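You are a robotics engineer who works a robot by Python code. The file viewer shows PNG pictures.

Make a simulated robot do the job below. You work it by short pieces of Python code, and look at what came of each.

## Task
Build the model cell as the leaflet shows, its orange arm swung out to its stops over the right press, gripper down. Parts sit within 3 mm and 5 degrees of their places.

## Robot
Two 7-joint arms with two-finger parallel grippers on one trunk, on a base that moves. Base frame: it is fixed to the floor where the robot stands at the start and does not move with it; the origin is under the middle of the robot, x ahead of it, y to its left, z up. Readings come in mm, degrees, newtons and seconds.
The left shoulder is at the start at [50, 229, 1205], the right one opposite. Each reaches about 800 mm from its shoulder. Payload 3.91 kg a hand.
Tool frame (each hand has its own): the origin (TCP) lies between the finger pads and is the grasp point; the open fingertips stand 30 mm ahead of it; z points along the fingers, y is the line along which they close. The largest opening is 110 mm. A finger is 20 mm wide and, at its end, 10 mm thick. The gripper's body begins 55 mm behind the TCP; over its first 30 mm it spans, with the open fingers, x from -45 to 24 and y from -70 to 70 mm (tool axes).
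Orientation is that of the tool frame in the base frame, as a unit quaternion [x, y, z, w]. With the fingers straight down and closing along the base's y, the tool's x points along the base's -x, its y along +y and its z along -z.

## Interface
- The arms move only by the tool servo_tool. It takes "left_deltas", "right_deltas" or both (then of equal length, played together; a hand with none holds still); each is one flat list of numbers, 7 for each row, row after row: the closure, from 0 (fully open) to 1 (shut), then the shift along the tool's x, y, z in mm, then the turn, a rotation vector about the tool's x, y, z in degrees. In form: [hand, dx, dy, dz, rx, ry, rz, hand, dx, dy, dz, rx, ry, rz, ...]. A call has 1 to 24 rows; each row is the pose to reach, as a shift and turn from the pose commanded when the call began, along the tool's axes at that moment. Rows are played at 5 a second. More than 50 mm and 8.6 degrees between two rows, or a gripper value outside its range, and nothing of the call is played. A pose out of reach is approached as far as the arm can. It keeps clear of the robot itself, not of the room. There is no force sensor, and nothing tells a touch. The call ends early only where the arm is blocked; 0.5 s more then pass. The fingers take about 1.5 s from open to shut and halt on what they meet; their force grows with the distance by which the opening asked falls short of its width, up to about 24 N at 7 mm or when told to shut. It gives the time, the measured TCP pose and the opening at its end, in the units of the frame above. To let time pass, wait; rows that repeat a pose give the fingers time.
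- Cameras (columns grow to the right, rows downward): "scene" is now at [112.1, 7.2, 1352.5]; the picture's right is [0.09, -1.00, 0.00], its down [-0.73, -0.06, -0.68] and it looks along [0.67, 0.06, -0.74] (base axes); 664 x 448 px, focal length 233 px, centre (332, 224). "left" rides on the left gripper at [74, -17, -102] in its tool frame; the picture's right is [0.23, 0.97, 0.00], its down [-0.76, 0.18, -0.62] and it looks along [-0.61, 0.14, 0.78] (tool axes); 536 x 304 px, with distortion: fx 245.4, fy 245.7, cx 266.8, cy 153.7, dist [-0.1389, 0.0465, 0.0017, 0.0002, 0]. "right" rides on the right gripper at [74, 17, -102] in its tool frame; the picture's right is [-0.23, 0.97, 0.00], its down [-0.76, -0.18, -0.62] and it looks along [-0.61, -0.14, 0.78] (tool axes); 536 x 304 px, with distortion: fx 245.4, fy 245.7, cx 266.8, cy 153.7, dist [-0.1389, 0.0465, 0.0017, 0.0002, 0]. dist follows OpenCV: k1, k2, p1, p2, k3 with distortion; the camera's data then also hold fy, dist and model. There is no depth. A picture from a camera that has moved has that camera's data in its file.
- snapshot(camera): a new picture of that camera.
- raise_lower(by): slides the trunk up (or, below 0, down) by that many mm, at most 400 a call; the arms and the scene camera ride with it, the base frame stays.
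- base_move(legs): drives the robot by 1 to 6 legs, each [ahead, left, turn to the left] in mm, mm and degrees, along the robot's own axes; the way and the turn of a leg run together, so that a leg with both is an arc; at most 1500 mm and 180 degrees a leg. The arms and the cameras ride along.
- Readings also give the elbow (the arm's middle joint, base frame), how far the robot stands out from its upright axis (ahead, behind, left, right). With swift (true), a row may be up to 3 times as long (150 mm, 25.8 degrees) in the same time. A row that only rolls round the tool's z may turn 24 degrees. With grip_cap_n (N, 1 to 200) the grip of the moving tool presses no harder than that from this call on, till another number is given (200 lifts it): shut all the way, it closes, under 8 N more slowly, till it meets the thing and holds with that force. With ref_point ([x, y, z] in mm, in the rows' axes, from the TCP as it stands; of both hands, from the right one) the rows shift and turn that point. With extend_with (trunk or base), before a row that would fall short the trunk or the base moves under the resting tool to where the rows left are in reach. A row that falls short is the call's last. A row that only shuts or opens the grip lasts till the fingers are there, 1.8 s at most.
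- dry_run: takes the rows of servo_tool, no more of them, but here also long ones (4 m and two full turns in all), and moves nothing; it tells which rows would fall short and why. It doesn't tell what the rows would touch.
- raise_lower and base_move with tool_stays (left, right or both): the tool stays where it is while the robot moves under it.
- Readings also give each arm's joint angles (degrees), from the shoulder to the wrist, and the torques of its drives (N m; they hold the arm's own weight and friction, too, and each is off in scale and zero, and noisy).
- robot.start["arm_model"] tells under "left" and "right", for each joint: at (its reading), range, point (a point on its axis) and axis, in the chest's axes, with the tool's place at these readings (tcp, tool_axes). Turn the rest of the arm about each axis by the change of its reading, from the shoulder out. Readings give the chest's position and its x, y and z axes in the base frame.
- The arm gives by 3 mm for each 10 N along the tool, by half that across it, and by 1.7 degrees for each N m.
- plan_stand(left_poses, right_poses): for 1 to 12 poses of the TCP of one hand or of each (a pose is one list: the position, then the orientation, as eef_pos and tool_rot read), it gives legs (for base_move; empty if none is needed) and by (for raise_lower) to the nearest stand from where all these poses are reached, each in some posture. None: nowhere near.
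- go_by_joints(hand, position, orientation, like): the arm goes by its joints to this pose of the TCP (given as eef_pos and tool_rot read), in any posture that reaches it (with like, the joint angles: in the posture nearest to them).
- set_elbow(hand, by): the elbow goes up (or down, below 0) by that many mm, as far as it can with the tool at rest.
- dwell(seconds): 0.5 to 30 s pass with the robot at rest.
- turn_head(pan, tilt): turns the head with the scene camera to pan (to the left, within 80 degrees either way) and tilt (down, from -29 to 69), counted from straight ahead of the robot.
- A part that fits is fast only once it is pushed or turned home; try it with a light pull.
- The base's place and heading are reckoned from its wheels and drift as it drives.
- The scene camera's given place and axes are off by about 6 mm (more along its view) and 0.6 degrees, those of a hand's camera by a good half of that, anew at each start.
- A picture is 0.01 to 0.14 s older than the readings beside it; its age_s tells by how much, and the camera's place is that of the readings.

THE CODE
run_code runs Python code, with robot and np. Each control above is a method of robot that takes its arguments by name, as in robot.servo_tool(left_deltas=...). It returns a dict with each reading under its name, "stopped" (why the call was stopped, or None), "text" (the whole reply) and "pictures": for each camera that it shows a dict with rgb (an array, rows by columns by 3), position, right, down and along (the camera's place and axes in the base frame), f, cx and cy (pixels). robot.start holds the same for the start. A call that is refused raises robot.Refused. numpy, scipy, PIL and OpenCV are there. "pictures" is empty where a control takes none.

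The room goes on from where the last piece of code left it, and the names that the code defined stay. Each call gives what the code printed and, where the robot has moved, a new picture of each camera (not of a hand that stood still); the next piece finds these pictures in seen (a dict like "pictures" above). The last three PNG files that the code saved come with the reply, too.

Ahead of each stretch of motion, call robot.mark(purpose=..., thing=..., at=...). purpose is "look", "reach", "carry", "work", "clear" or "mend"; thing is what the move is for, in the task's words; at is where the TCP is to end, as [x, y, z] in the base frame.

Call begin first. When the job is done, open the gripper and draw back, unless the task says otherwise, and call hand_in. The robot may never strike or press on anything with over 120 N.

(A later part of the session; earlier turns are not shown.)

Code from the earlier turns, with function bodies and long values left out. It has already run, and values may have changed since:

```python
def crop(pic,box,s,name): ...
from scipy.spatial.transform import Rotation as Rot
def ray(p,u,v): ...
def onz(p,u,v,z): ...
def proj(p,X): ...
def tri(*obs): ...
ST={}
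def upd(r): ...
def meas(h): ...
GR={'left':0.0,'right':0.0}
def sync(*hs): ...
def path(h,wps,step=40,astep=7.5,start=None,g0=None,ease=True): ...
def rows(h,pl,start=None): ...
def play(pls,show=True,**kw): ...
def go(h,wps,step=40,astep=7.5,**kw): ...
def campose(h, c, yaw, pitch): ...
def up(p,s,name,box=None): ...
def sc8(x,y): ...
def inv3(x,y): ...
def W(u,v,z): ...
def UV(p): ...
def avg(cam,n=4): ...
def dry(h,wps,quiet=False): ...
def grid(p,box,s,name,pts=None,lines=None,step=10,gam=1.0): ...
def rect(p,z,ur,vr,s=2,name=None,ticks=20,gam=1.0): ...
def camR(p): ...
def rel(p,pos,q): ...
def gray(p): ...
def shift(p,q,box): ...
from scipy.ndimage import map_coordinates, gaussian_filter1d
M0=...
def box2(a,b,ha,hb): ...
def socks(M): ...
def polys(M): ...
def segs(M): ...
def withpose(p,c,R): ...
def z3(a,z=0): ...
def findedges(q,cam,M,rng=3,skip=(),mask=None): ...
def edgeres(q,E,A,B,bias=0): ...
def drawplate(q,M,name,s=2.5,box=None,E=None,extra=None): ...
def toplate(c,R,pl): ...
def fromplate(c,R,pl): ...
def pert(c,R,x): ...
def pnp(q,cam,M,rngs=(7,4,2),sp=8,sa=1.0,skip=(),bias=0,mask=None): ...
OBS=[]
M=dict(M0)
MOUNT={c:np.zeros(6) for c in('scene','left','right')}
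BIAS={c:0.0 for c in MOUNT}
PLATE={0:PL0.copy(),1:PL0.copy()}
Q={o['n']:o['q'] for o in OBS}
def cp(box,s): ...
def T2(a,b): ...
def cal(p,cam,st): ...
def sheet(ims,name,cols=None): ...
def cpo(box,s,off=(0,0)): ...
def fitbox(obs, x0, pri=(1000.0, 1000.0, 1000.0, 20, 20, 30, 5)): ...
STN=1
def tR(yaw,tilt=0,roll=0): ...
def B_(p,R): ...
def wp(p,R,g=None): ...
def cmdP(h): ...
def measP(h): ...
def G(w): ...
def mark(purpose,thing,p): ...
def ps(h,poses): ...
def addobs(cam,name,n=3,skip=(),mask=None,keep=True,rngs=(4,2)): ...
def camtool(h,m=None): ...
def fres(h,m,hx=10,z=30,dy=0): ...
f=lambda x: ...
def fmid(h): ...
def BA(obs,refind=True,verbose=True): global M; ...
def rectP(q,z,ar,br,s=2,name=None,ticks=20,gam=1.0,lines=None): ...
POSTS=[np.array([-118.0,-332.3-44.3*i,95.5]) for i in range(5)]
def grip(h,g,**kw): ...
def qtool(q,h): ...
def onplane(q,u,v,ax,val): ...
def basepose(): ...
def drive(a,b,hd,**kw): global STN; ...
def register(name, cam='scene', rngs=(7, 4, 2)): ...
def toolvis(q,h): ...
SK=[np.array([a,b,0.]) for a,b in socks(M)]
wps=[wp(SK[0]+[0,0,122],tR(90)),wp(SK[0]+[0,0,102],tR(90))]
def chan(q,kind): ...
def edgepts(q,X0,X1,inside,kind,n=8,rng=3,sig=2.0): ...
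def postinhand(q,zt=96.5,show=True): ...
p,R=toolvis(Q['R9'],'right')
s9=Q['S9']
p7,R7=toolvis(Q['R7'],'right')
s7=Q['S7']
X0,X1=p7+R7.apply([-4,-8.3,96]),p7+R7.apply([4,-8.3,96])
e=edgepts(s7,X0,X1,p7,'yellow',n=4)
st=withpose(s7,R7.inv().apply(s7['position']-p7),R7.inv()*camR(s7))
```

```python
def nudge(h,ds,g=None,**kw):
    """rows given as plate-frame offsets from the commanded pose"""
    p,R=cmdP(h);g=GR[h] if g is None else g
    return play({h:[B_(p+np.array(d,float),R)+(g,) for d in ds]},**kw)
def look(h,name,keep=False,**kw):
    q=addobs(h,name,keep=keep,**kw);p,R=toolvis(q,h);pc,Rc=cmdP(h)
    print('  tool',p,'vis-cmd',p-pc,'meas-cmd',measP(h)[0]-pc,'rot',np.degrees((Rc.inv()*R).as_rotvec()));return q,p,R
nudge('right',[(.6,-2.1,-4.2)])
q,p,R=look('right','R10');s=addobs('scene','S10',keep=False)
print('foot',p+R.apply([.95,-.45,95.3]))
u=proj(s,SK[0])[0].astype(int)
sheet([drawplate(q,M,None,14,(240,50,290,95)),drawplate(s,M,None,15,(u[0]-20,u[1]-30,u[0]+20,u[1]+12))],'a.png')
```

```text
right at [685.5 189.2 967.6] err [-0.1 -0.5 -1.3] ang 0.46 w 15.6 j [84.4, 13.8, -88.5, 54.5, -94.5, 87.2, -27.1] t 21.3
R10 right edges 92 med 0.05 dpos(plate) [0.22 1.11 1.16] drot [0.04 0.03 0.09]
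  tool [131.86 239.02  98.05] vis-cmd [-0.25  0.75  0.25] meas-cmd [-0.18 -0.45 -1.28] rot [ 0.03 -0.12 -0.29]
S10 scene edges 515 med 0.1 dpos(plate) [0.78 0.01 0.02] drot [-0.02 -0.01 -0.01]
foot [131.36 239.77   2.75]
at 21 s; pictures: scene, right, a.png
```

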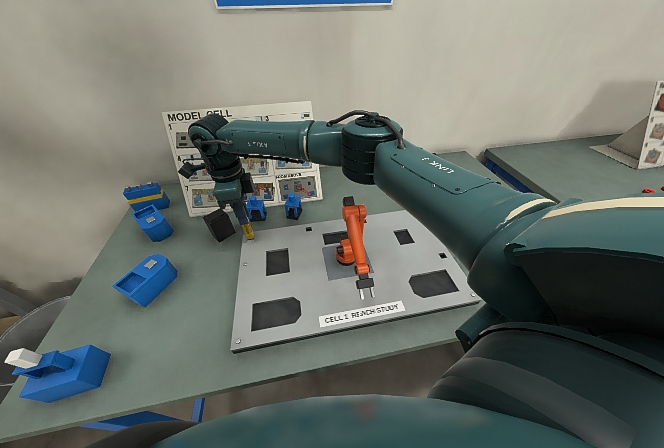

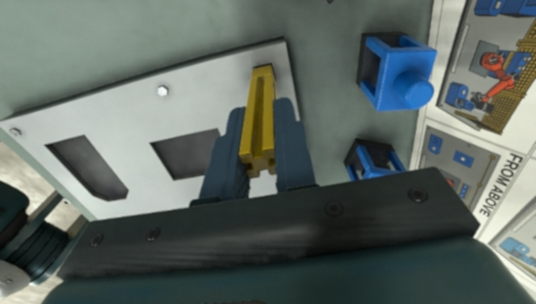

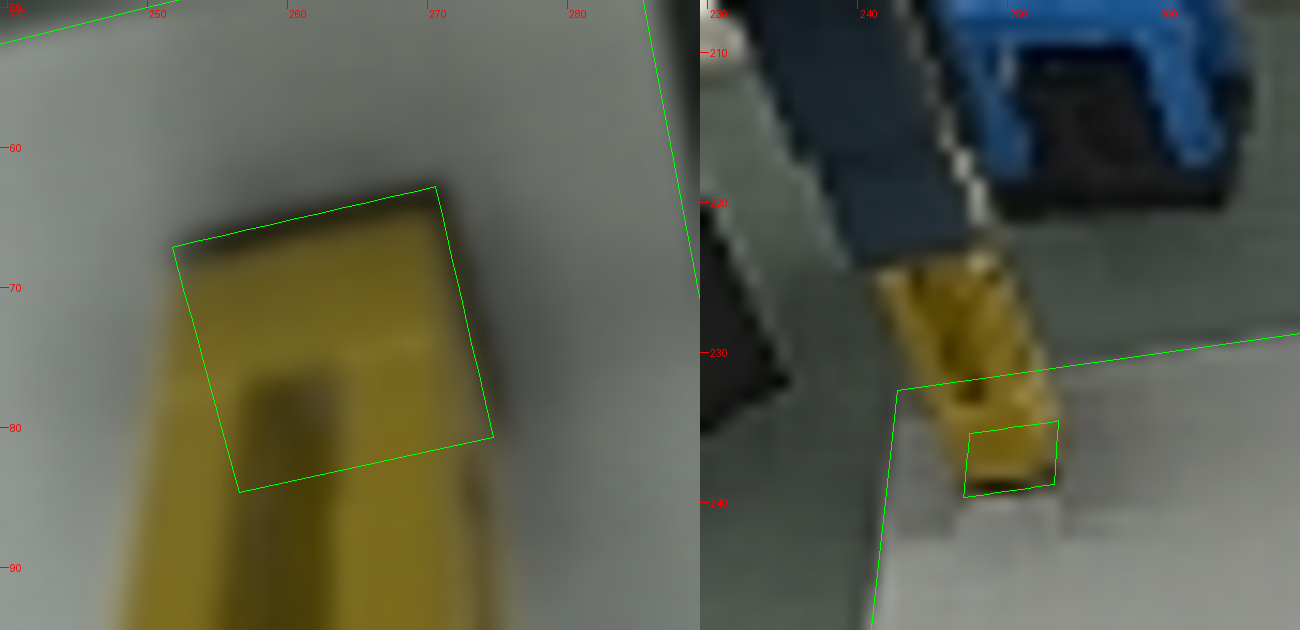

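```python
nudge('right',[(.25,.55,-1.5),(.25,.55,-4),(.25,.55,-7)])
q,p,R=look('right','R11');postinhand(q)
print('foot',p+R.apply([.95,-.45,95.3]),ST['right_joint torques'])
drawplate(q,M,'a.png',10,(225,45,300,165))
```

```text
right at [686.4 190.1 962.4] err [ 0.6 -0.2  0.5] ang 0.46 w 15.6 j [83.9, 13.5, -88.7, 54.0, -94.8, 86.6, -27.3] t 22.2
R11 right edges 88 med 0.04 dpos(plate) [-0.54  0.74  0.48] drot [ 0.05 -0.03  0.11]
  tool [132.04 239.33  91.39] vis-cmd [-0.33  0.51  0.59] meas-cmd [ 0.6  -0.27  0.52] rot [-0.01 -0.05 -0.27]
foot face x 7.41  y -8.66..6.55 (mid -1.05) | shaft y1 -8.89, top y -9.31..7.57, top z(at x8.2) -14.83
foot [131.6  240.19  -3.91] [16.3, -0.16, 5.33, 1.3, 0.1, 0.01, 0.13]
at 22 s; pictures: scene, right, a.png
```

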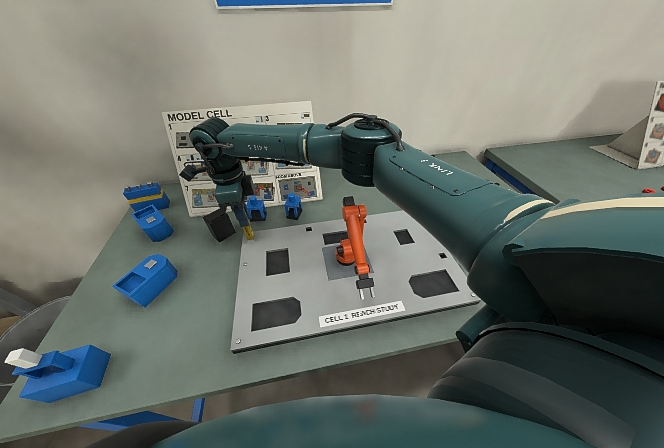

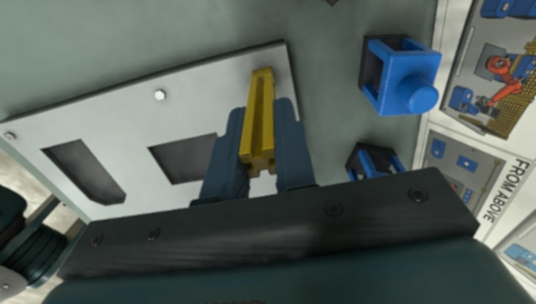

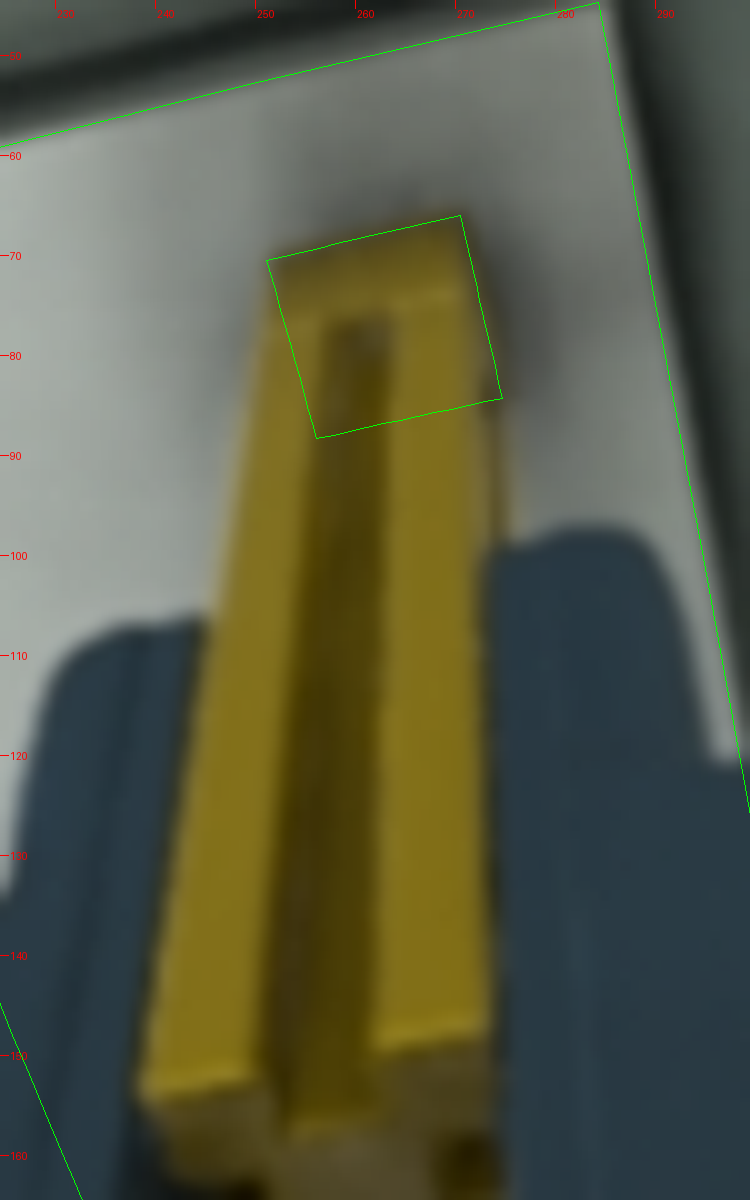

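```python
mark('work','fence post',SK[0]+[0,0,76])
nudge('right',[(0,0,-4),(0,0,-8),(0,0,-12)])
q,p,R=look('right','R12');postinhand(q);print(ST['right_joint torques'])
im1=drawplate(q,M,None,8,(225,45,300,165))
nudge('right',[(0,0,-2),(0,0,-4)])
q,p,R=look('right','R13');postinhand(q);print(ST['right_joint torques'])
sheet([im1,drawplate(q,M,None,8,(225,45,300,165))],'a.png')
```

```text
right at [685.1 189.3 951. ] err [-0.7 -1.   1.1] ang 0.52 w 15.6 j [82.9, 13.3, -89.0, 53.3, -95.2, 85.6, -27.7] t 23.1
R12 right edges 79 med 0.04 dpos(plate) [ 0.33  0.96 -0.17] drot [ 0.17 -0.1   0.07]
  tool [131.75 239.08  79.86] vis-cmd [-0.62  0.25  1.06] meas-cmd [-0.81 -0.83  1.12] rot [ 0.09 -0.09 -0.23]
foot face x 5.00  y -9.85..5.96 (mid -1.94) | shaft y1 -10.04, top y -10.41..7.10, top z(at x8.2) -14.82
[14.61, -0.96, 4.8, 1.0, -0.04, -0.18, 0.09]
right at [685.  189.3 950.9] err [-0.8 -1.   5. ] ang 0.48 w 15.6 j [82.9, 13.2, -89.0, 53.1, -95.2, 85.5, -27.8] t 23.8
R13 right edges 79 med 0.04 dpos(plate) [ 0.16  0.85 -0.24] drot [ 0.18 -0.08  0.09]
  tool [131.55 238.99  79.71] vis-cmd [-0.81  0.17  4.91] meas-cmd [-0.91 -0.82  5.02] rot [-0.   -0.03 -0.22]
foot face x 5.01  y -9.72..5.85 (mid -1.93) | shaft y1 -10.00, top y -10.42..7.10, top z(at x8.2) -14.82
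[10.68, -1.63, 3.02, 0.3, 0.0, -0.4, 0.05]
at 24 s; pictures: scene, right, a.png
```

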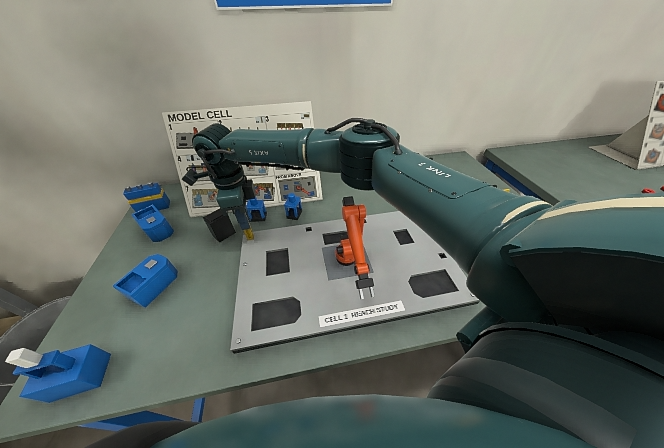

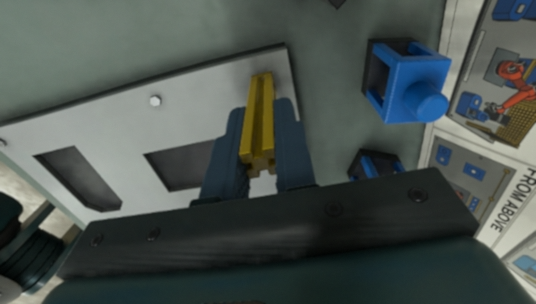

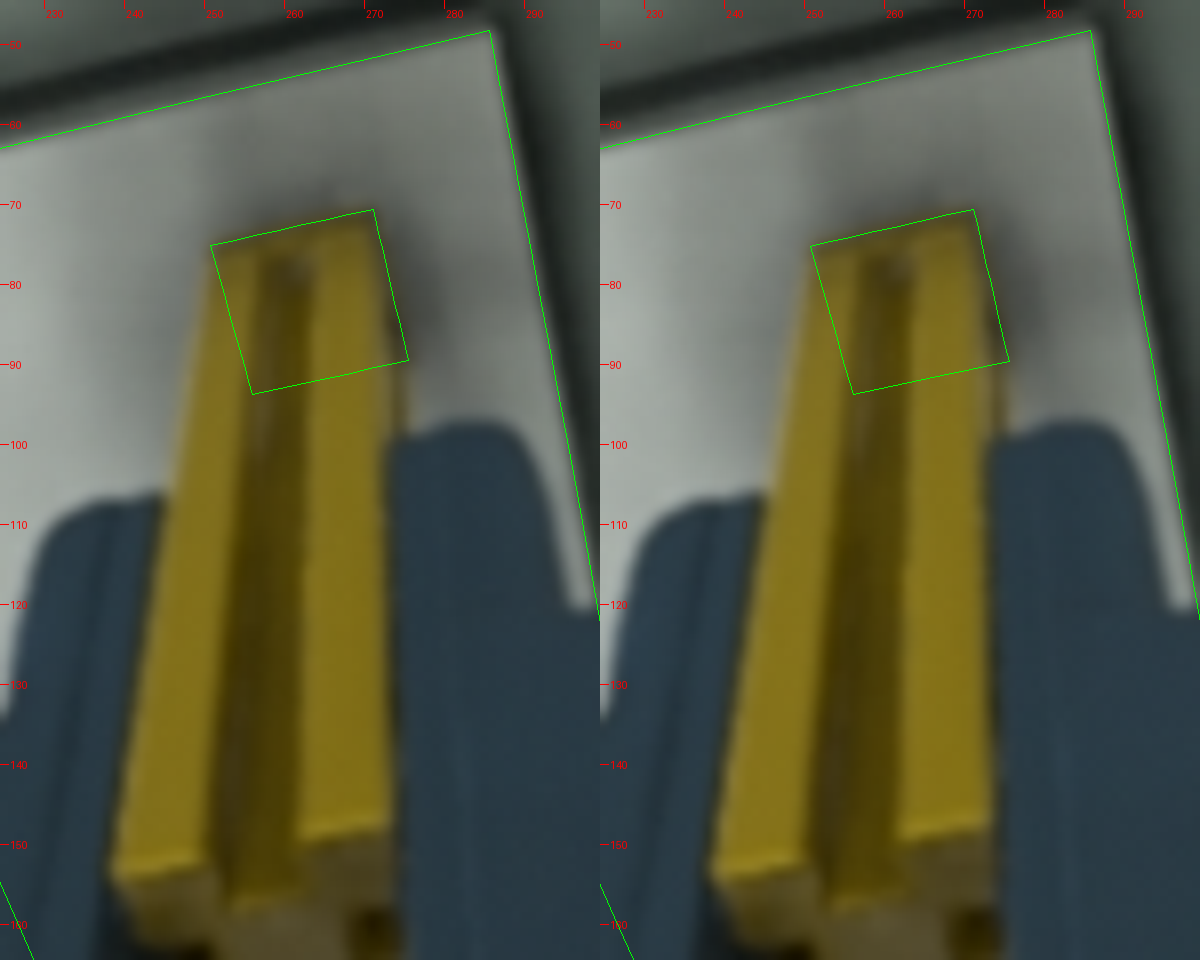

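```python
nudge('right',[(0,0,3.5),(0,0,6.5)])
q,p,R=look('right','R14');postinhand(q);print(ST['right_joint torques'])
```

```text
right at [685.1 189.4 951. ] err [-0.7 -0.9 -1.4] ang 0.52 w 15.6 j [83.0, 13.3, -89.0, 53.4, -95.1, 85.6, -27.6] t 24.4
R14 right edges 79 med 0.04 dpos(plate) [ 0.15  0.82 -0.28] drot [ 0.19 -0.09  0.11]
  tool [131.66 239.1   79.74] vis-cmd [-0.7   0.27 -1.56] meas-cmd [-0.8  -0.73 -1.38] rot [ 0.06 -0.09 -0.22]
foot face x 5.01  y -9.83..5.97 (mid -1.93) | shaft y1 -10.04, top y -10.40..7.09, top z(at x8.2) -14.82
[16.95, -0.17, 5.6, 1.33, 0.16, 0.15, 0.11]
at 24 s; pictures: scene
```

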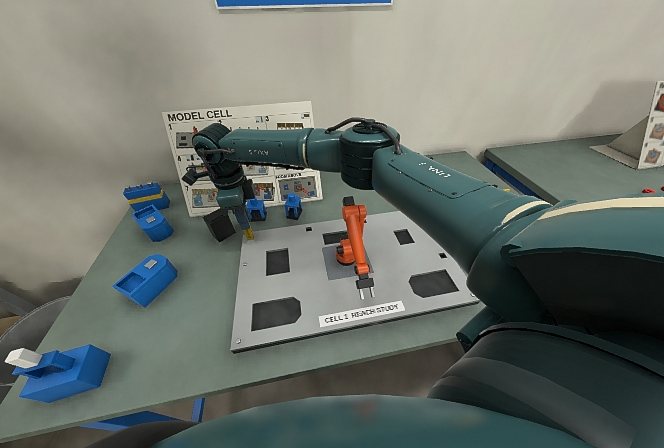

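```python
nudge('right',[(0,0,2)])
q,p,R=look('right','R15');postinhand(q);print(ST['right_joint torques'])
```

```text
right at [685.1 189.8 953.7] err [-0.7 -0.5 -0.7] ang 0.46 w 15.6 j [83.2, 13.4, -88.9, 53.6, -95.0, 85.8, -27.5] t 25.0
R15 right edges 81 med 0.04 dpos(plate) [ 0.26  0.7  -0.67] drot [ 0.1  -0.    0.11]
  tool [131.77 239.17  82.11] vis-cmd [-0.6   0.35 -1.19] meas-cmd [-0.73 -0.34 -0.68] rot [ 0.07 -0.04 -0.23]
foot face x 4.79  y -9.90..5.81 (mid -2.04) | shaft y1 -10.10, top y -10.47..7.07, top z(at x8.2) -14.83
[17.13, -0.58, 5.89, 1.24, 0.09, 0.08, 0.08]
at 25 s; pictures: scene
```

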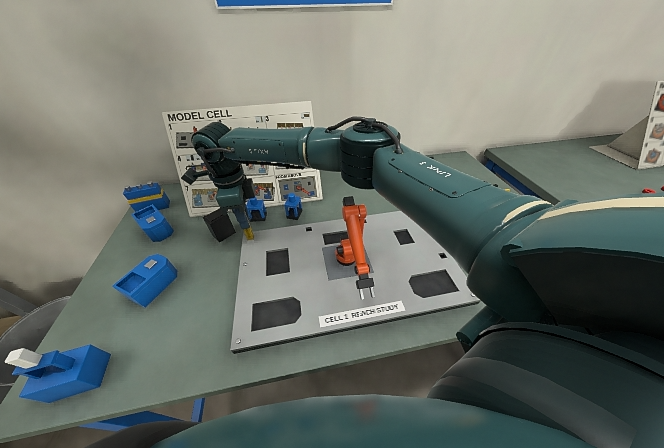

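```python
nudge('right',[(0,0,-4),(0,0,-8),(0,0,-11),(0,0,-13.5)])
q,p,R=look('right','R16');postinhand(q);print(ST['right_joint torques'])
drawplate(q,M,'a.png',8,(225,45,300,165))
```

```text
right at [685.2 189.1 949.4] err [-0.6 -1.2  8.5] ang 0.39 w 15.6 j [82.8, 13.1, -89.0, 52.8, -95.2, 85.4, -27.9] t 26.0
R16 right edges 79 med 0.04 dpos(plate) [0.26 0.44 0.51] drot [ 0.13 -0.14  0.08]
  tool [131.36 238.75  79.38] vis-cmd [-1.   -0.07  9.58] meas-cmd [-0.75 -1.05  8.52] rot [ 0.03 -0.02 -0.15]
foot face x 5.00  y -9.75..5.85 (mid -1.95) | shaft y1 -10.05, top y -10.39..7.08, top z(at x8.2) -14.82
[7.32, -1.48, 1.59, 0.3, -0.06, -0.62, 0.07]
at 26 s; pictures: scene, a.png
```

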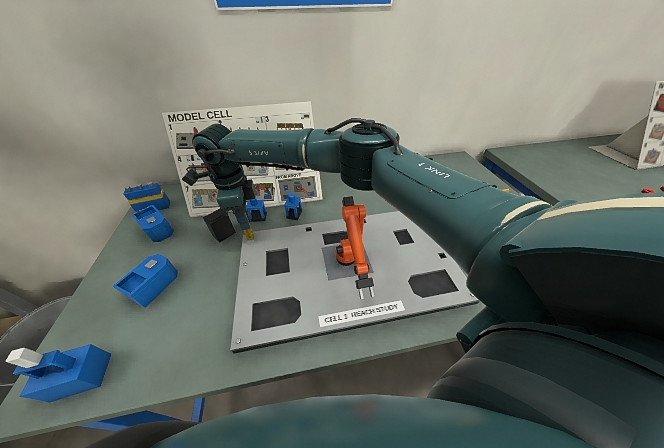

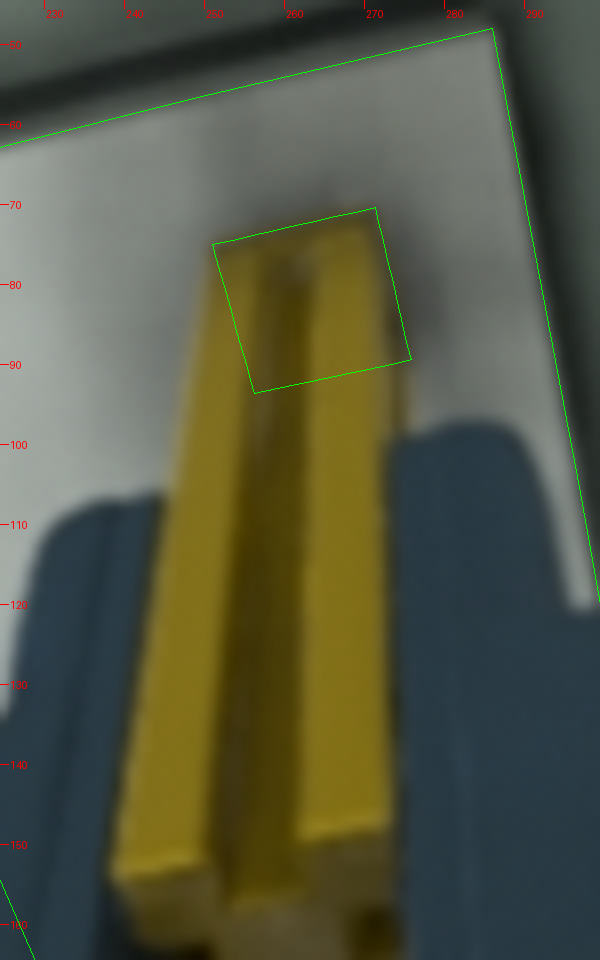

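```python
def chain(h,*legs):
    """legs: (wps, step, ease) in turn -> one row list"""
    pl=[];st=None;g=None
    for wps,step,ease in legs:
        pl+=path(h,wps,step,start=st,g0=g,ease=ease);st=pl[-1][:2];g=pl[-1][2]
    return pl
def release(h,z,w):
    p,R=cmdP(h);p=np.r_[p[:2],z];c,Rb=B_(p,R)
    play({h:[(c,Rb,GR[h]),(c,Rb,G(w))]},show=False);return p,R
def checkreach(h,pl):
    k=max(1,int(np.ceil(len(pl)/22)));return dry(h,pl[::k]+pl[-1:],quiet=True)
mark('clear','fence post',SK[0]+[0,0,140])
p,R=release('right',79.5,36)
tgt=POSTS[1]+[-.8,0,40]
mark('reach','fence post',tgt)
pl=chain('right',([wp(p+[0,0,55],R),wp(p+[-8,-40,85],R),wp((95,-30,175),R),wp(tgt+[15,25,35],R),wp(tgt,R)],45,True))
if checkreach('right',pl):
    play({'right':pl});q=addobs('right','R17',keep=False);s=addobs('scene','S17')
    rectP(q,95.5,(-138,-98),(-480,-352),10,'a.png',ticks=5)
    u=proj(s,SK[0])[0].astype(int);drawplate(s,M,'b.png',12,(u[0]-25,u[1]-40,u[0]+25,u[1]+12),extra=[proj(s,z3(np.vstack([box2(*SK[0][:2],8.3,8.3)]*2),95.5))])
```

```text
right at [ 541.3 -458.7 1007.6] err [-1.5  0.2  1. ] ang 0.26 w 35.7 j [90.7, 134.3, -91.4, 116.4, -90.8, 89.4, -85.7] t 31.1
R17 right edges 0 med None dpos(plate) [0. 0. 0.] drot [0. 0. 0.]
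S17 scene edges 595 med 0.09 dpos(plate) [ 0.57  0.01 -0.01] drot [ 0.   -0.01 -0.  ]
at 31 s; pictures: scene, right, a.png, b.png
```

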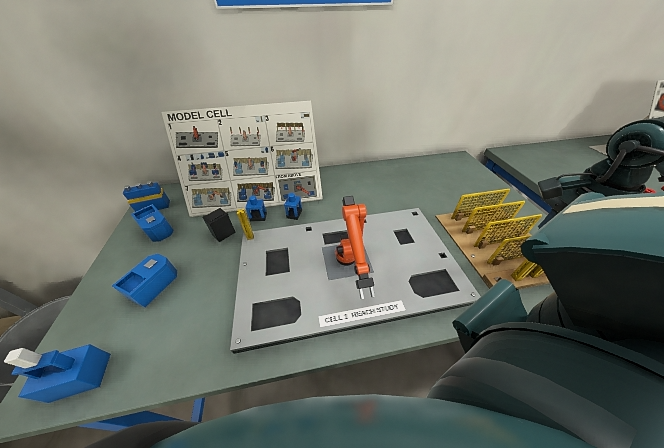

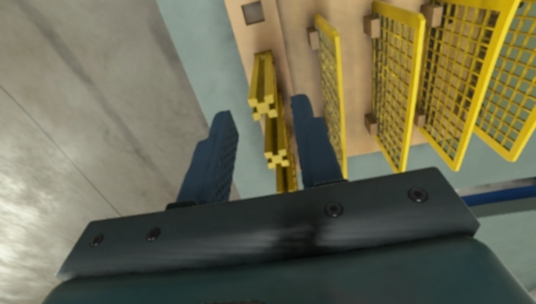

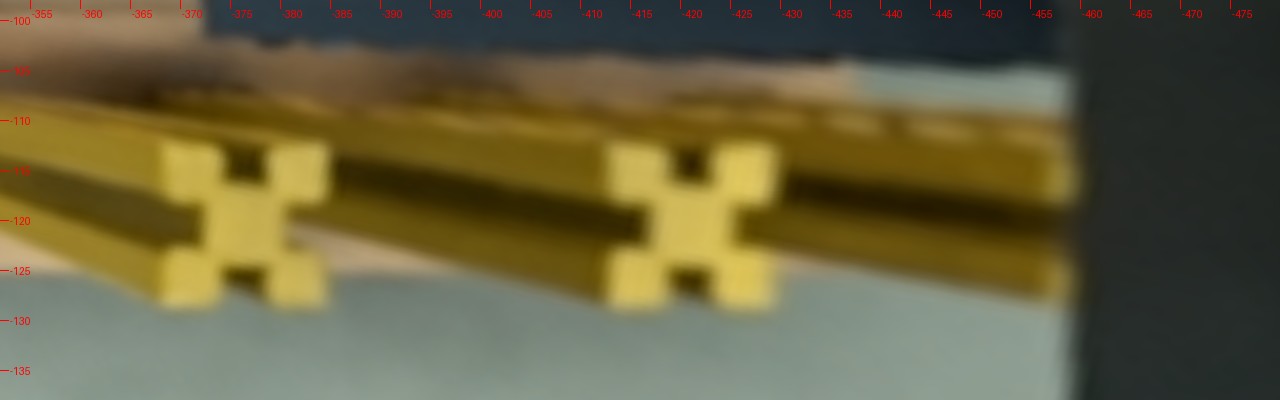

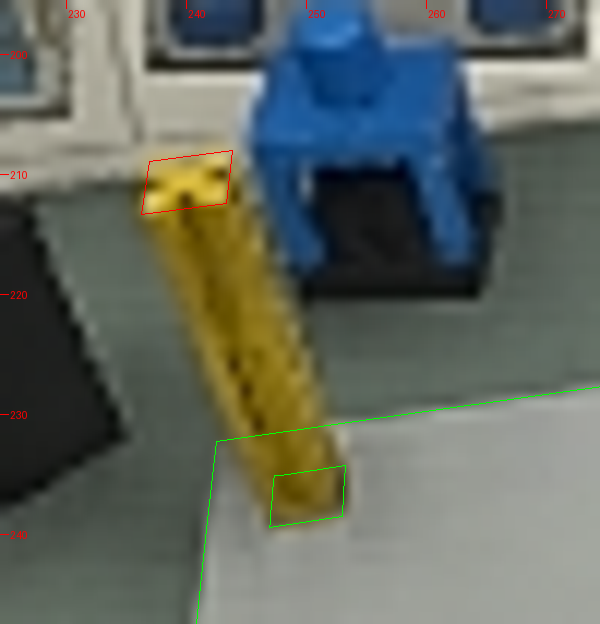

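```python
def foot(q):
    qt=qtool(q,'right');zt=96.5
    e=edgepts(qt,[8.4,-5.5,zt],[8.4,4.5,zt],[0,0,60],'yellow',rng=4);xf=np.median([onplane(qt,*p[:2],2,zt)[0] for p in e])
    e=edgepts(qt,[xf,-8.7,35],[xf,-8.7,70],[0,0,50],'yellow');y1b=np.median([onplane(qt,*p[:2],0,xf)[1] for p in e])
    e=np.vstack([edgepts(qt,[8.2,y0,-14],[8.2,y0+2,-14],[8,0,20],'gray',n=3,rng=6) for y0 in(-7,3.5)]);ztop=np.median([onplane(qt,*p[:2],0,8.2)[2] for p in e])
    A=np.array([[1/.12,.34/.12],[1.29/.2,1/.2],[0,1/.7]]);dx,dz=np.linalg.lstsq(A,[(xf-8.27)/.12,(ztop+14.85)/.2,0],rcond=None)[0]
    f=np.array([.95+dx,-.45+(y1b+8.33),95.3+dz]);print('  foot in hand',f,'(xf %.2f ztop %.2f y1 %.2f)'%(xf,ztop,y1b));return f
def take_post(i,k,via):
    p,R=cmdP('right');g=np.r_[p[:2],80.]
    mark('reach','fence post',g)
    go('right',[wp(g,R)],step=25,show=False);grip('right',1.0)
    if not 14<ST['right_width']<17.5: print('odd width');return
    mark('carry','fence post',SK[k]+[0,0,80])
    pl=chain('right',([wp(g+[0,0,22],R)],11,False),([wp(v,R) for v in via]+[wp(SK[k]+[0,0,135],R)],44,False))
    if not checkreach('right',pl): return
    play({'right':pl});q,p,R_=look('right','Rh%d'%k,keep=True);f=foot(q)
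    return q,p,R_,f
res=take_post(1,1,[(-112,-355,160),(-70,-290,170),(95,-30,165)])
drawplate(res[0],M,'a.png',4,(130,0,400,200),E=OBS[-1]['E'])
```

```text
right at [ 543.  -460.   951.5] err [ 0.2 -1.1  0.4] ang 0.23 w 15.7 j [92.2, 133.3, -102.7, 115.0, -96.2, 80.6, -85.4] t 33.0
right at [ 711.6   36.  1006.8] err [-0.3  2.3  0.7] ang 0.3 w 15.7 j [86.9, 42.6, -86.6, 82.6, -92.6, 91.0, -27.9] t 36.6
Rh1 right edges 217 med 0.08 dpos(plate) [ 1.08  0.24 -0.3 ] drot [ 0.19 -0.19 -0.13]
  tool [132.08  82.91 135.01] vis-cmd [0.57 2.78 0.01] meas-cmd [0.11 2.29 0.72] rot [ 0.06  0.07 -0.15]
  foot in hand [ 2.49 -0.25 93.54] (xf 9.33 ztop -14.88 y1 -8.13)
at 37 s; pictures: scene, right, a.png
```

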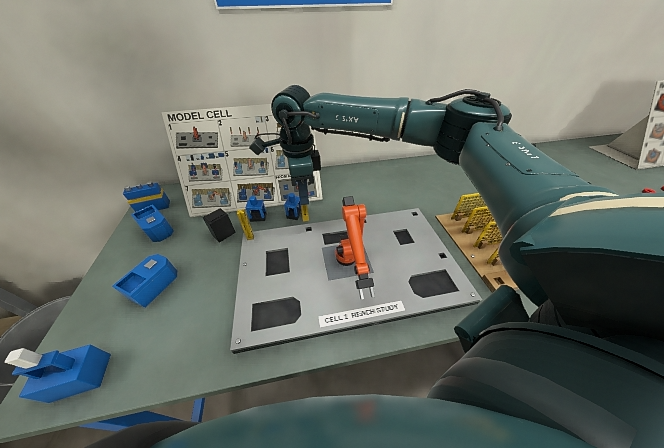

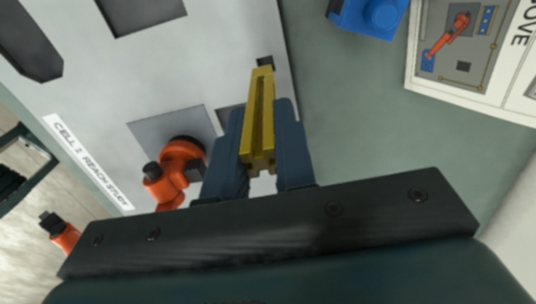

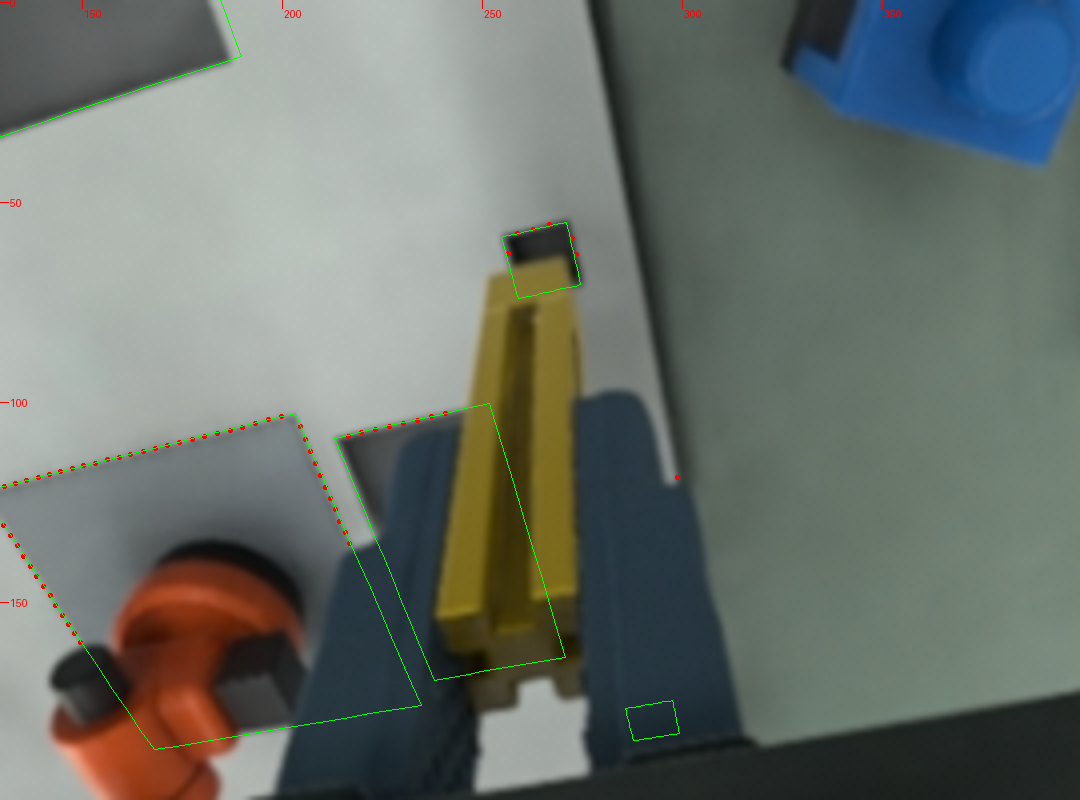

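```python
for d in(M,M0):
    d.update(M);
for d in(M,M0):
    d['big_a'],d['big_ha']=(75.5-2.2)/2,(75.5+2.2)/2;d['sh_a'],d['sh_ha']=(105.5+65)/2,(105.5-65)/2
def post_scene(p,z0,z1):
    s=addobs('scene','Stmp',keep=False);out=[]
    sg=1 if s['position'][1]>p[1]+8 else -1   # camera left of the post?
    for zz in((z0,(z0+z1)/2),((z0+z1)/2,z1)):
        e=edgepts(s,[p[0]+8.3*sg,p[1]+8,zz[0]],[p[0]+8.3*sg,p[1]+8,zz[1]],[p[0],p[1],np.mean(zz)],'yellow',rng=2);l=np.median([onplane(s,*k[:2],0,p[0]+8.3*sg)[1] for k in e])
        e=edgepts(s,[p[0]-8.3*sg,p[1]-8,zz[0]],[p[0]-8.3*sg,p[1]-8,zz[1]],[p[0],p[1],np.mean(zz)],'yellow',rng=2);r=np.median([onplane(s,*k[:2],0,p[0]-8.3*sg)[1] for k in e])
        out.append(((l+r)/2,l-r))
    print('  scene: b mid/width low',np.round(out[0],2),'high',np.round(out[1],2));return s
q,p,R_,f=res;F=p+R_.apply(f);print(F)
s=post_scene(F,F[2]+8,F[2]+55)
e=edgepts(s,[F[0]-7.7,F[1]-4,F[2]],[F[0]-7.7,F[1]+4,F[2]],F+[0,0,30],'yellow',n=4);print([onplane(s,*k[:2],0,F[0]-7.7)[2].round(1) for k in e])
u=proj(s,F)[0].astype(int);grid(s,(u[0]-20,u[1]-30,u[0]+20,u[1]+15),16,'a.png',lines=[proj(s,np.vstack([z3(box2(*F[:2],7.7,7.7),F[2])]*2))])
```

```text
[131.72  85.52  41.48]
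Stmp scene edges 588 med 0.09 dpos(plate) [ 0.44 -0.11  0.04] drot [ 0.   -0.02  0.  ]
  scene: b mid/width low [85.19 15.99] high [85.03 15.92]
[np.float64(39.8), np.float64(39.9), np.float64(40.1), np.float64(40.1)]
at 37 s; pictures: a.png
```

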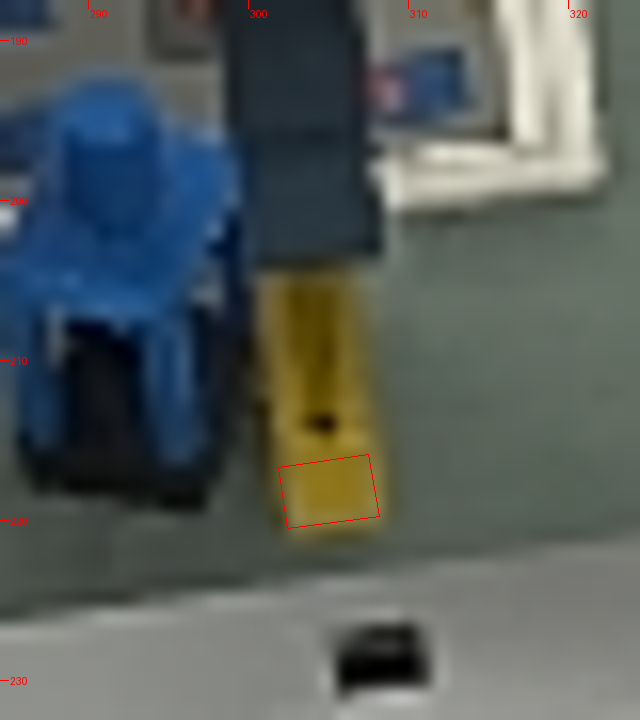

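```python
def lower_to(k,f,off,h=3.0):
    R=cmdP('right')[1];t=SK[k]+[0,0,h]-R.apply(f)-np.array(off)
    go('right',[wp(t,R)],step=16)
    return hover_check(k,f)
def hover_check(k,f):
    q,p,R_=look('right','Rl%d'%k);F=p+R_.apply(f);print('  foot-socket',F-SK[k])
    s=post_scene(F,F[2]+8,F[2]+50);u=proj(s,SK[k])[0].astype(int)
    sheet([drawplate(q,M,None,14,(240,50,290,95)),drawplate(s,M,None,15,(u[0]-20,u[1]-30,u[0]+20,u[1]+12))],'a.png')
    return F-SK[k]
f=np.array([2.17,-.25,94.5])
d=lower_to(1,f,(0,.8,.4))
```

```text
right at [713.   30.4 966.4] err [ 0.4 -0.4 -1.8] ang 0.23 w 15.7 j [83.1, 43.2, -87.8, 82.5, -94.8, 86.9, -28.4] t 37.7
Rl1 right edges 192 med 0.08 dpos(plate) [0.54 0.9  2.16] drot [ 0.08 -0.17 -0.12]
  tool [132.15  77.46  97.92] vis-cmd [0.38 0.3  0.82] meas-cmd [ 0.29 -0.49 -1.78] rot [ 0.09  0.04 -0.18]
  foot-socket [ 0.22 -0.44  3.42]
Stmp scene edges 571 med 0.09 dpos(plate) [0.63 0.12 0.03] drot [-0.01 -0.01 -0.01]
  scene: b mid/width low [79.35 15.9 ] high [79.95 16.64]
at 38 s; pictures: scene, right, a.png
```

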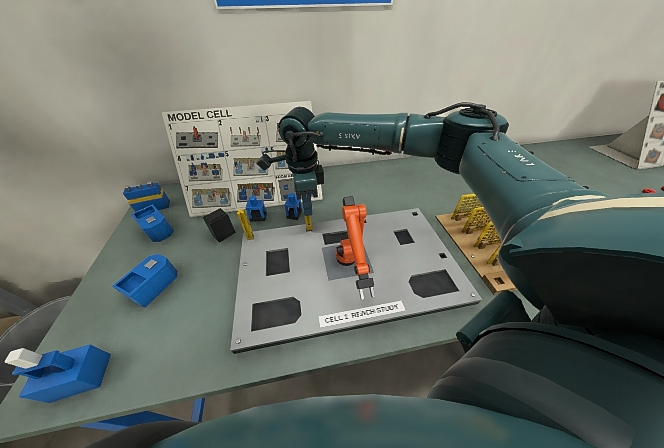

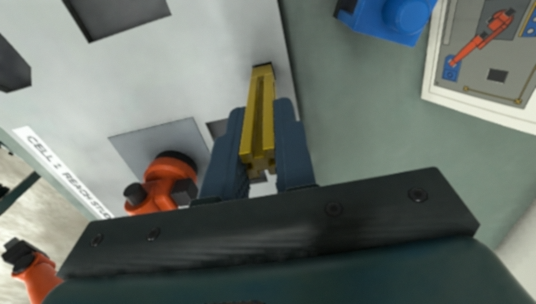

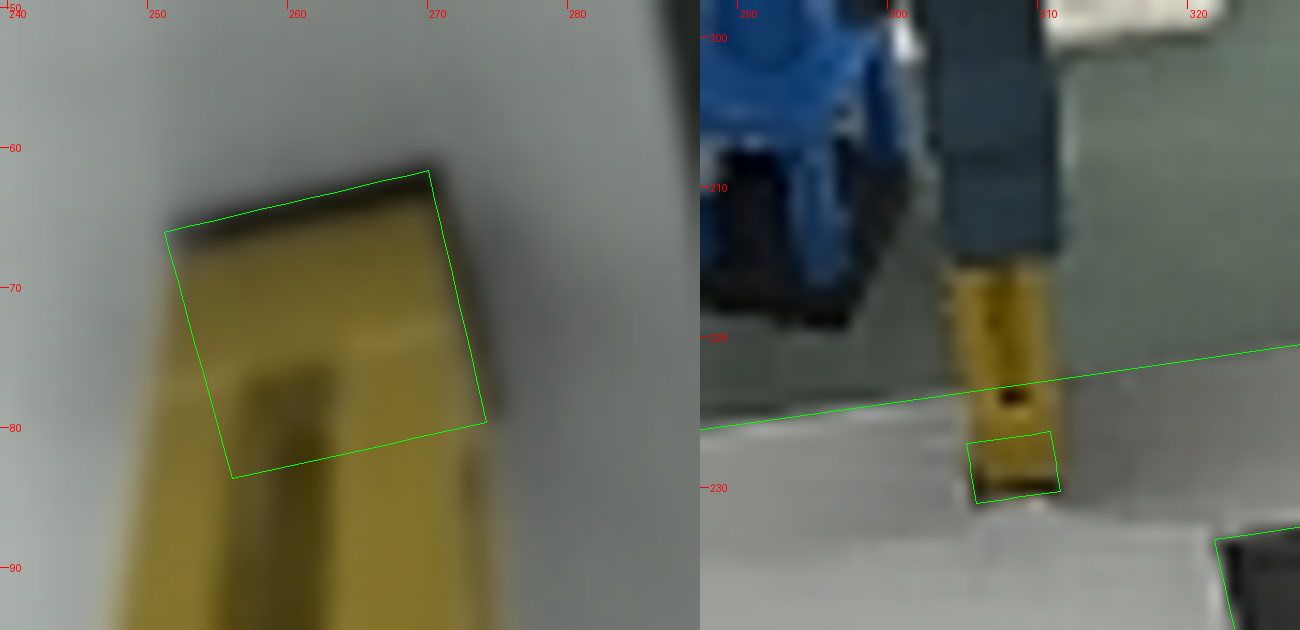

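```python
def insert(k,f,d,da=0,db=0):
    c=np.array([-d[0]+.15+da,-d[1]+.05+db,0]);h=d[2]
    mark('work','fence post',SK[k]+[0,0,79])
    nudge('right',[c+[0,0,-h*.4],c+[0,0,-h-1],c+[0,0,-h-5]],show=False)
    q,p,R_=look('right','Ri%d'%k);F=p+R_.apply(f);print('  foot',F-SK[k])
    if F[2]>-2.8: print('NOT ENTERED');drawplate(q,M,'a.png',10,(225,45,300,165));return False
    z=-15.7-F[2]-3.5
    nudge('right',[(0,0,z*.35),(0,0,z*.7),(0,0,z)],show=False)
    q,p,R_=look('right','Rj%d'%k);postinhand(q);F=p+R_.apply(f);print('  foot',F-SK[k],ST['right_joint torques'])
    if F[2]>-14.3: print('NOT HOME');drawplate(q,M,'a.png',10,(225,45,300,165));return False
    return p
p=insert(1,f,d)
```

```text
Ri1 right edges 184 med 0.09 dpos(plate) [2.18 0.57 0.41] drot [ 0.22 -0.16 -0.17]
  tool [132.22  78.14  88.44] vis-cmd [ 0.52  0.49 -0.23] meas-cmd [-1.7  -0.02 -0.86] rot [ 0.03  0.12 -0.2 ]
  foot [ 0.39  0.38 -6.05]
Rj1 right edges 167 med 0.1 dpos(plate) [0.86 0.19 0.06] drot [ 0.15 -0.14 -0.09]
  tool [132.39  78.28  79.79] vis-cmd [0.7  0.64 4.26] meas-cmd [0.14 0.68 4.49] rot [ 0.    0.06 -0.19]
foot face x 4.79  y -10.20..6.19 (mid -2.00) | shaft y1 -10.27, top y -10.52..7.11, top z(at x8.2) -14.87
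  foot [  0.61   0.43 -14.71] [9.91, -1.08, 4.29, 0.46, -0.02, -0.38, 0.0]
at 40 s; pictures: scene, right
```

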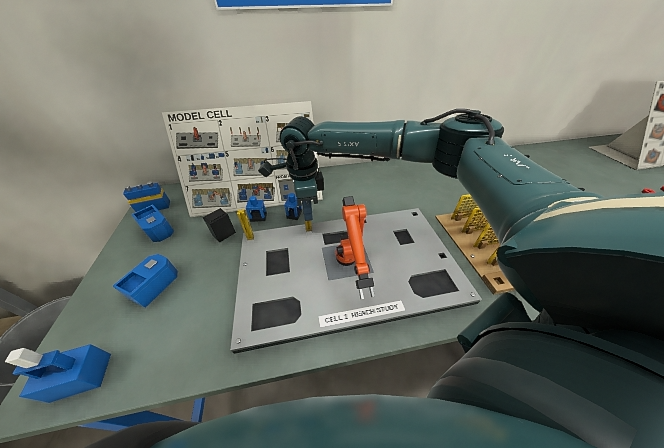

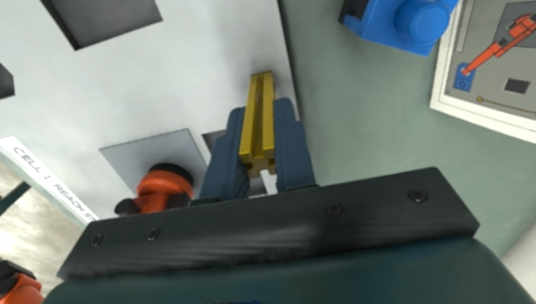

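```python
def next_post(kprev,i,k,via_back,via_out):
    mark('clear','fence post',SK[kprev]+[0,0,140])
    p,R=release('right',79.6,36);R=tR(90)
    g=POSTS[i]+[-.8,1.3,-15.5]
    mark('reach','fence post',g)
    pl=chain('right',([wp(p+[0,0,55],R)]+[wp(v,R) for v in via_back]+[wp(g+[5,12,75],R),wp(g+[0,0,50],R)],45,True),([wp(g,R)],22,False))
    if not checkreach('right',pl): return
    play({'right':pl});grip('right',1.0)
    if not 14<ST['right_width']<17.5: print('odd width');return
    mark('carry','fence post',SK[k]+[0,0,80])
    pl=chain('right',([wp(g+[0,0,22],R)],11,False),([wp(v,R) for v in via_out]+[wp(SK[k]+[-3,-6,135],R),wp(SK[k]+[0,-2,115],R)],44,True))
    if not checkreach('right',pl): return
    play({'right':pl});q,p,R_=look('right','Rh%d'%k,keep=True);f=foot2(q)
    F=p+R_.apply(f);print('  foot-socket',F-SK[k]);post_scene(F,F[2]+8,F[2]+55)
    return f,p-cmdP('right')[0]
def foot2(q):
    qt=qtool(q,'right');zt=95.3
    e=edgepts(qt,[8.9,-5.5,zt],[8.9,4.5,zt],[0,0,60],'yellow',rng=5);xf=np.median([onplane(qt,*p[:2],2,zt)[0] for p in e])
    e=edgepts(qt,[xf,-8.7,35],[xf,-8.7,70],[0,0,50],'yellow');y1b=np.median([onplane(qt,*p[:2],0,xf+.4)[1] for p in e])
    f=np.array([xf-7.72,y1b+7.7,zt]);print('  foot in hand',f);return f
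foot2(Q['R7']);foot2(Q['Rh1'])
res=next_post(1,2,2,[(120,40,165),(90,-40,170)],[(-115,-400,165),(-75,-310,175)])
```

```text
foot in hand [ 0.94 -0.25 95.3 ]
  foot in hand [ 1.99 -0.08 95.3 ]
right at [ 551.5 -502.8  951.3] err [ 1.4 -1.5  0.2] ang 0.23 w 35.9 j [91.9, 132.6, -101.6, 106.2, -94.1, 80.7, -93.7] t 44.8
right at [ 551.5 -502.8  951.2] err [ 1.4 -1.5  0.1] ang 0.26 w 15.6 j [91.9, 132.6, -101.6, 106.2, -94.1, 80.7, -93.7] t 45.5
right at [ 738.1 -126.6  985.1] err [-1.3 -0.4 -1. ] ang 0.23 w 15.6 j [84.5, 66.6, -87.7, 91.1, -92.1, 87.4, -43.3] t 49.0
Rh2 right edges 156 med 0.11 dpos(plate) [ 2.38  1.31 -0.35] drot [-0.05  0.   -0.11]
  tool [132.27 -81.41 114.12] vis-cmd [ 0.75  0.71 -0.88] meas-cmd [-1.39 -0.2  -0.98] rot [ 0.22 -0.11 -0.25]
  foot in hand [ 1.62 -0.02 95.3 ]
  foot-socket [ 0.36  0.15 18.82]
Stmp scene edges 574 med 0.09 dpos(plate) [ 0.71  0.04 -0.15] drot [-0.01 -0.   -0.  ]
  scene: b mid/width low [-79.52  17.56] high [-80.25  16.5 ]
at 49 s; pictures: scene, right
```

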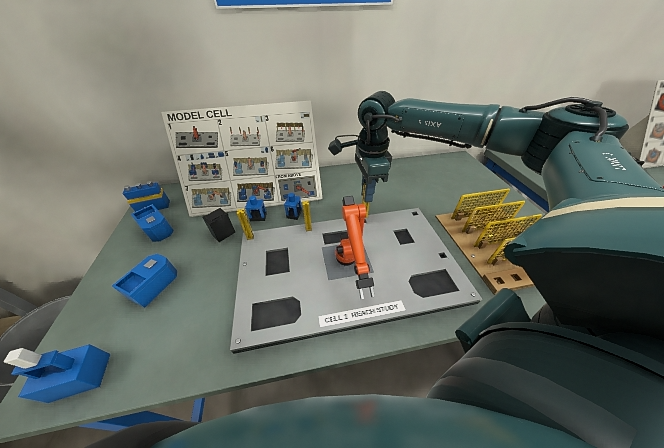

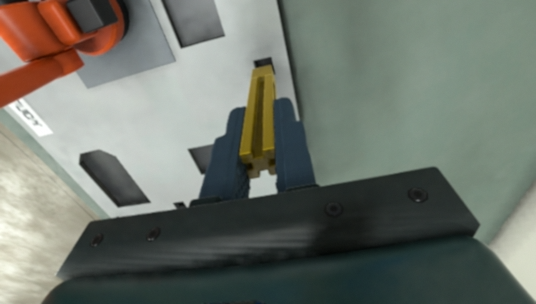

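```python
f,off=res
d=lower_to(2,f,(.45,.6,.2))
```

```text
right at [ 738.7 -126.2  969. ] err [-0.3  0.3 -0.2] ang 0.26 w 15.6 j [82.7, 66.3, -88.2, 90.6, -92.8, 85.2, -43.4] t 49.8
Rl2 right edges 137 med 0.11 dpos(plate) [ 1.61  1.78 -0.7 ] drot [-0.22  0.04 -0.13]
  tool [132.12 -81.1   97.67] vis-cmd [ 1.03  1.24 -0.43] meas-cmd [-0.3   0.31 -0.18] rot [ 0.26 -0.17 -0.29]
  foot-socket [0.15 0.37 2.37]
Stmp scene edges 575 med 0.1 dpos(plate) [ 0.75  0.31 -0.08] drot [-0.01  0.01 -0.02]
  scene: b mid/width low [-80.04  15.79] high [-77.86  19.99]
at 50 s; pictures: scene, right, a.png
```

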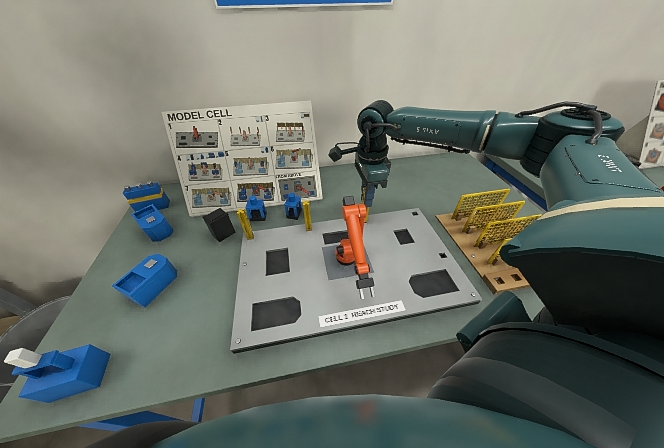

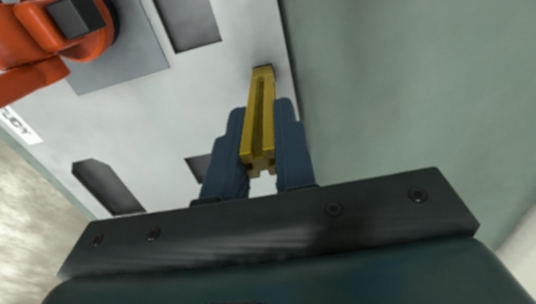

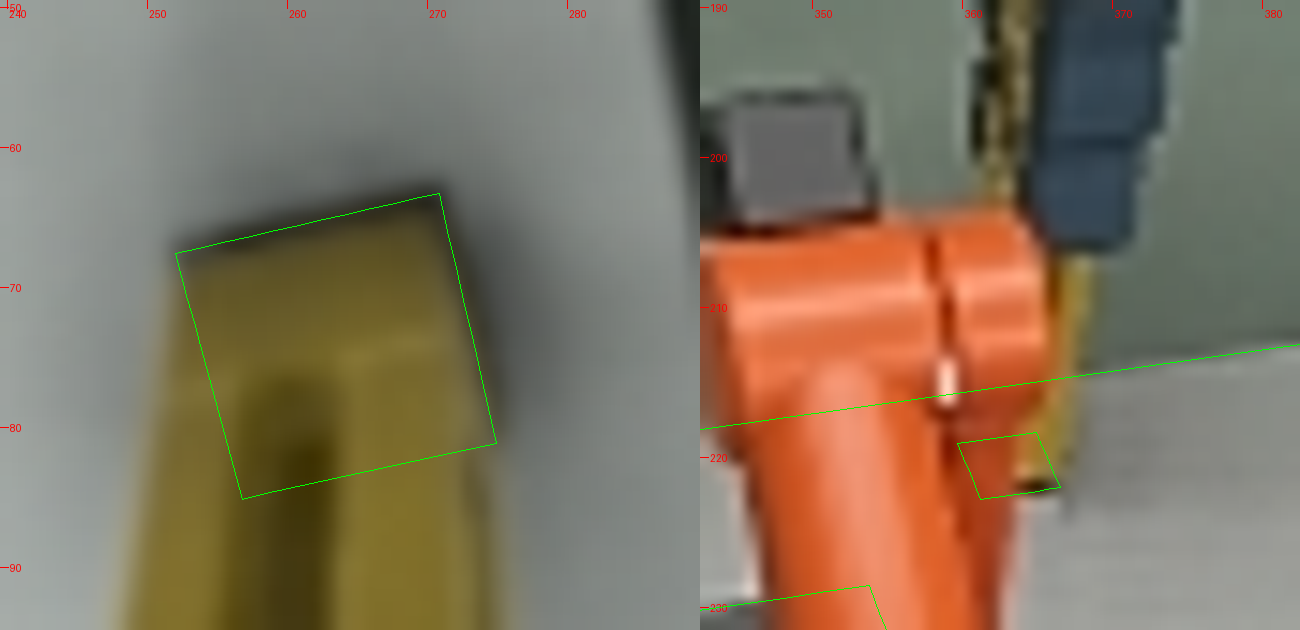

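```python
p=insert(2,f,d,da=.2,db=.35)
if p is not False:
    res=next_post(2,3,3,[(110,-130,170)],[(-115,-440,175),(-80,-360,192),(20,-270,185)])
    if res is not None:
        f,off=res;drawplate(Q['Rh3'],M,'a.png',4,(100,0,400,200),E=OBS[-1]['E'])
```

```text
Ri2 right edges 127 med 0.13 dpos(plate) [ 0.74  1.45 -0.09] drot [-0.11  0.07 -0.18]
  tool [132.03 -81.3   90.14] vis-cmd [ 0.75  1.01 -0.59] meas-cmd [ 0.18  0.07 -0.61] rot [ 0.21  0.01 -0.31]
  foot [ 0.15  0.46 -5.16]
Rj2 right edges 117 med 0.15 dpos(plate) [ 0.62  1.86 -1.23] drot [-0.44 -0.   -0.16]
  tool [131.64 -81.3   79.05] vis-cmd [0.36 1.01 2.37] meas-cmd [-0.09 -0.29  2.63] rot [ 0.18 -0.12 -0.32]
foot face x 5.00  y -9.67..6.26 (mid -1.70) | shaft y1 -10.00, top y -10.30..7.18, top z(at x8.2) -15.22
  foot [ -0.19   0.24 -16.25] [7.73, 0.58, 4.4, 0.18, -0.22, 0.2, 0.11]
right at [ 557.8 -545.5  950.6] err [ 0.2 -0.6 -0.5] ang 0.23 w 35.5 j [91.8, 131.0, -101.2, 96.7, -92.4, 80.5, -101.8] t 56.1
right at [ 557.8 -546.9  951.5] err [ 0.2 -2.   0.4] ang 0.23 w 15.6 j [91.8, 131.0, -101.2, 96.6, -92.4, 80.5, -101.8] t 56.8
right at [ 767.3 -282.7  986. ] err [ 0.6  1.4 -0.1] ang 0.23 w 15.6 j [77.4, 82.1, -80.6, 83.3, -91.3, 86.9, -66.7] t 60.2
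Rh3 right edges 126 med 0.05 dpos(plate) [ 0.57 -0.55 -0.18] drot [-0.01  0.06 -0.02]
  tool [ 132.52 -242.2   114.98] vis-cmd [ 1.    0.17 -0.02] meas-cmd [ 0.87  1.26 -0.08] rot [ 0.06 -0.04 -0.23]
  foot in hand [ 1.61 -0.22 95.3 ]
  foot-socket [ 0.67 -0.28 19.68]
Stmp scene edges 568 med 0.09 dpos(plate) [ 0.67  0.36 -0.02] drot [-0.    0.01 -0.01]
  scene: b mid/width low [-240.79   14.47] high [-242.63   12.22]
at 60 s; pictures: scene, right, a.png
```

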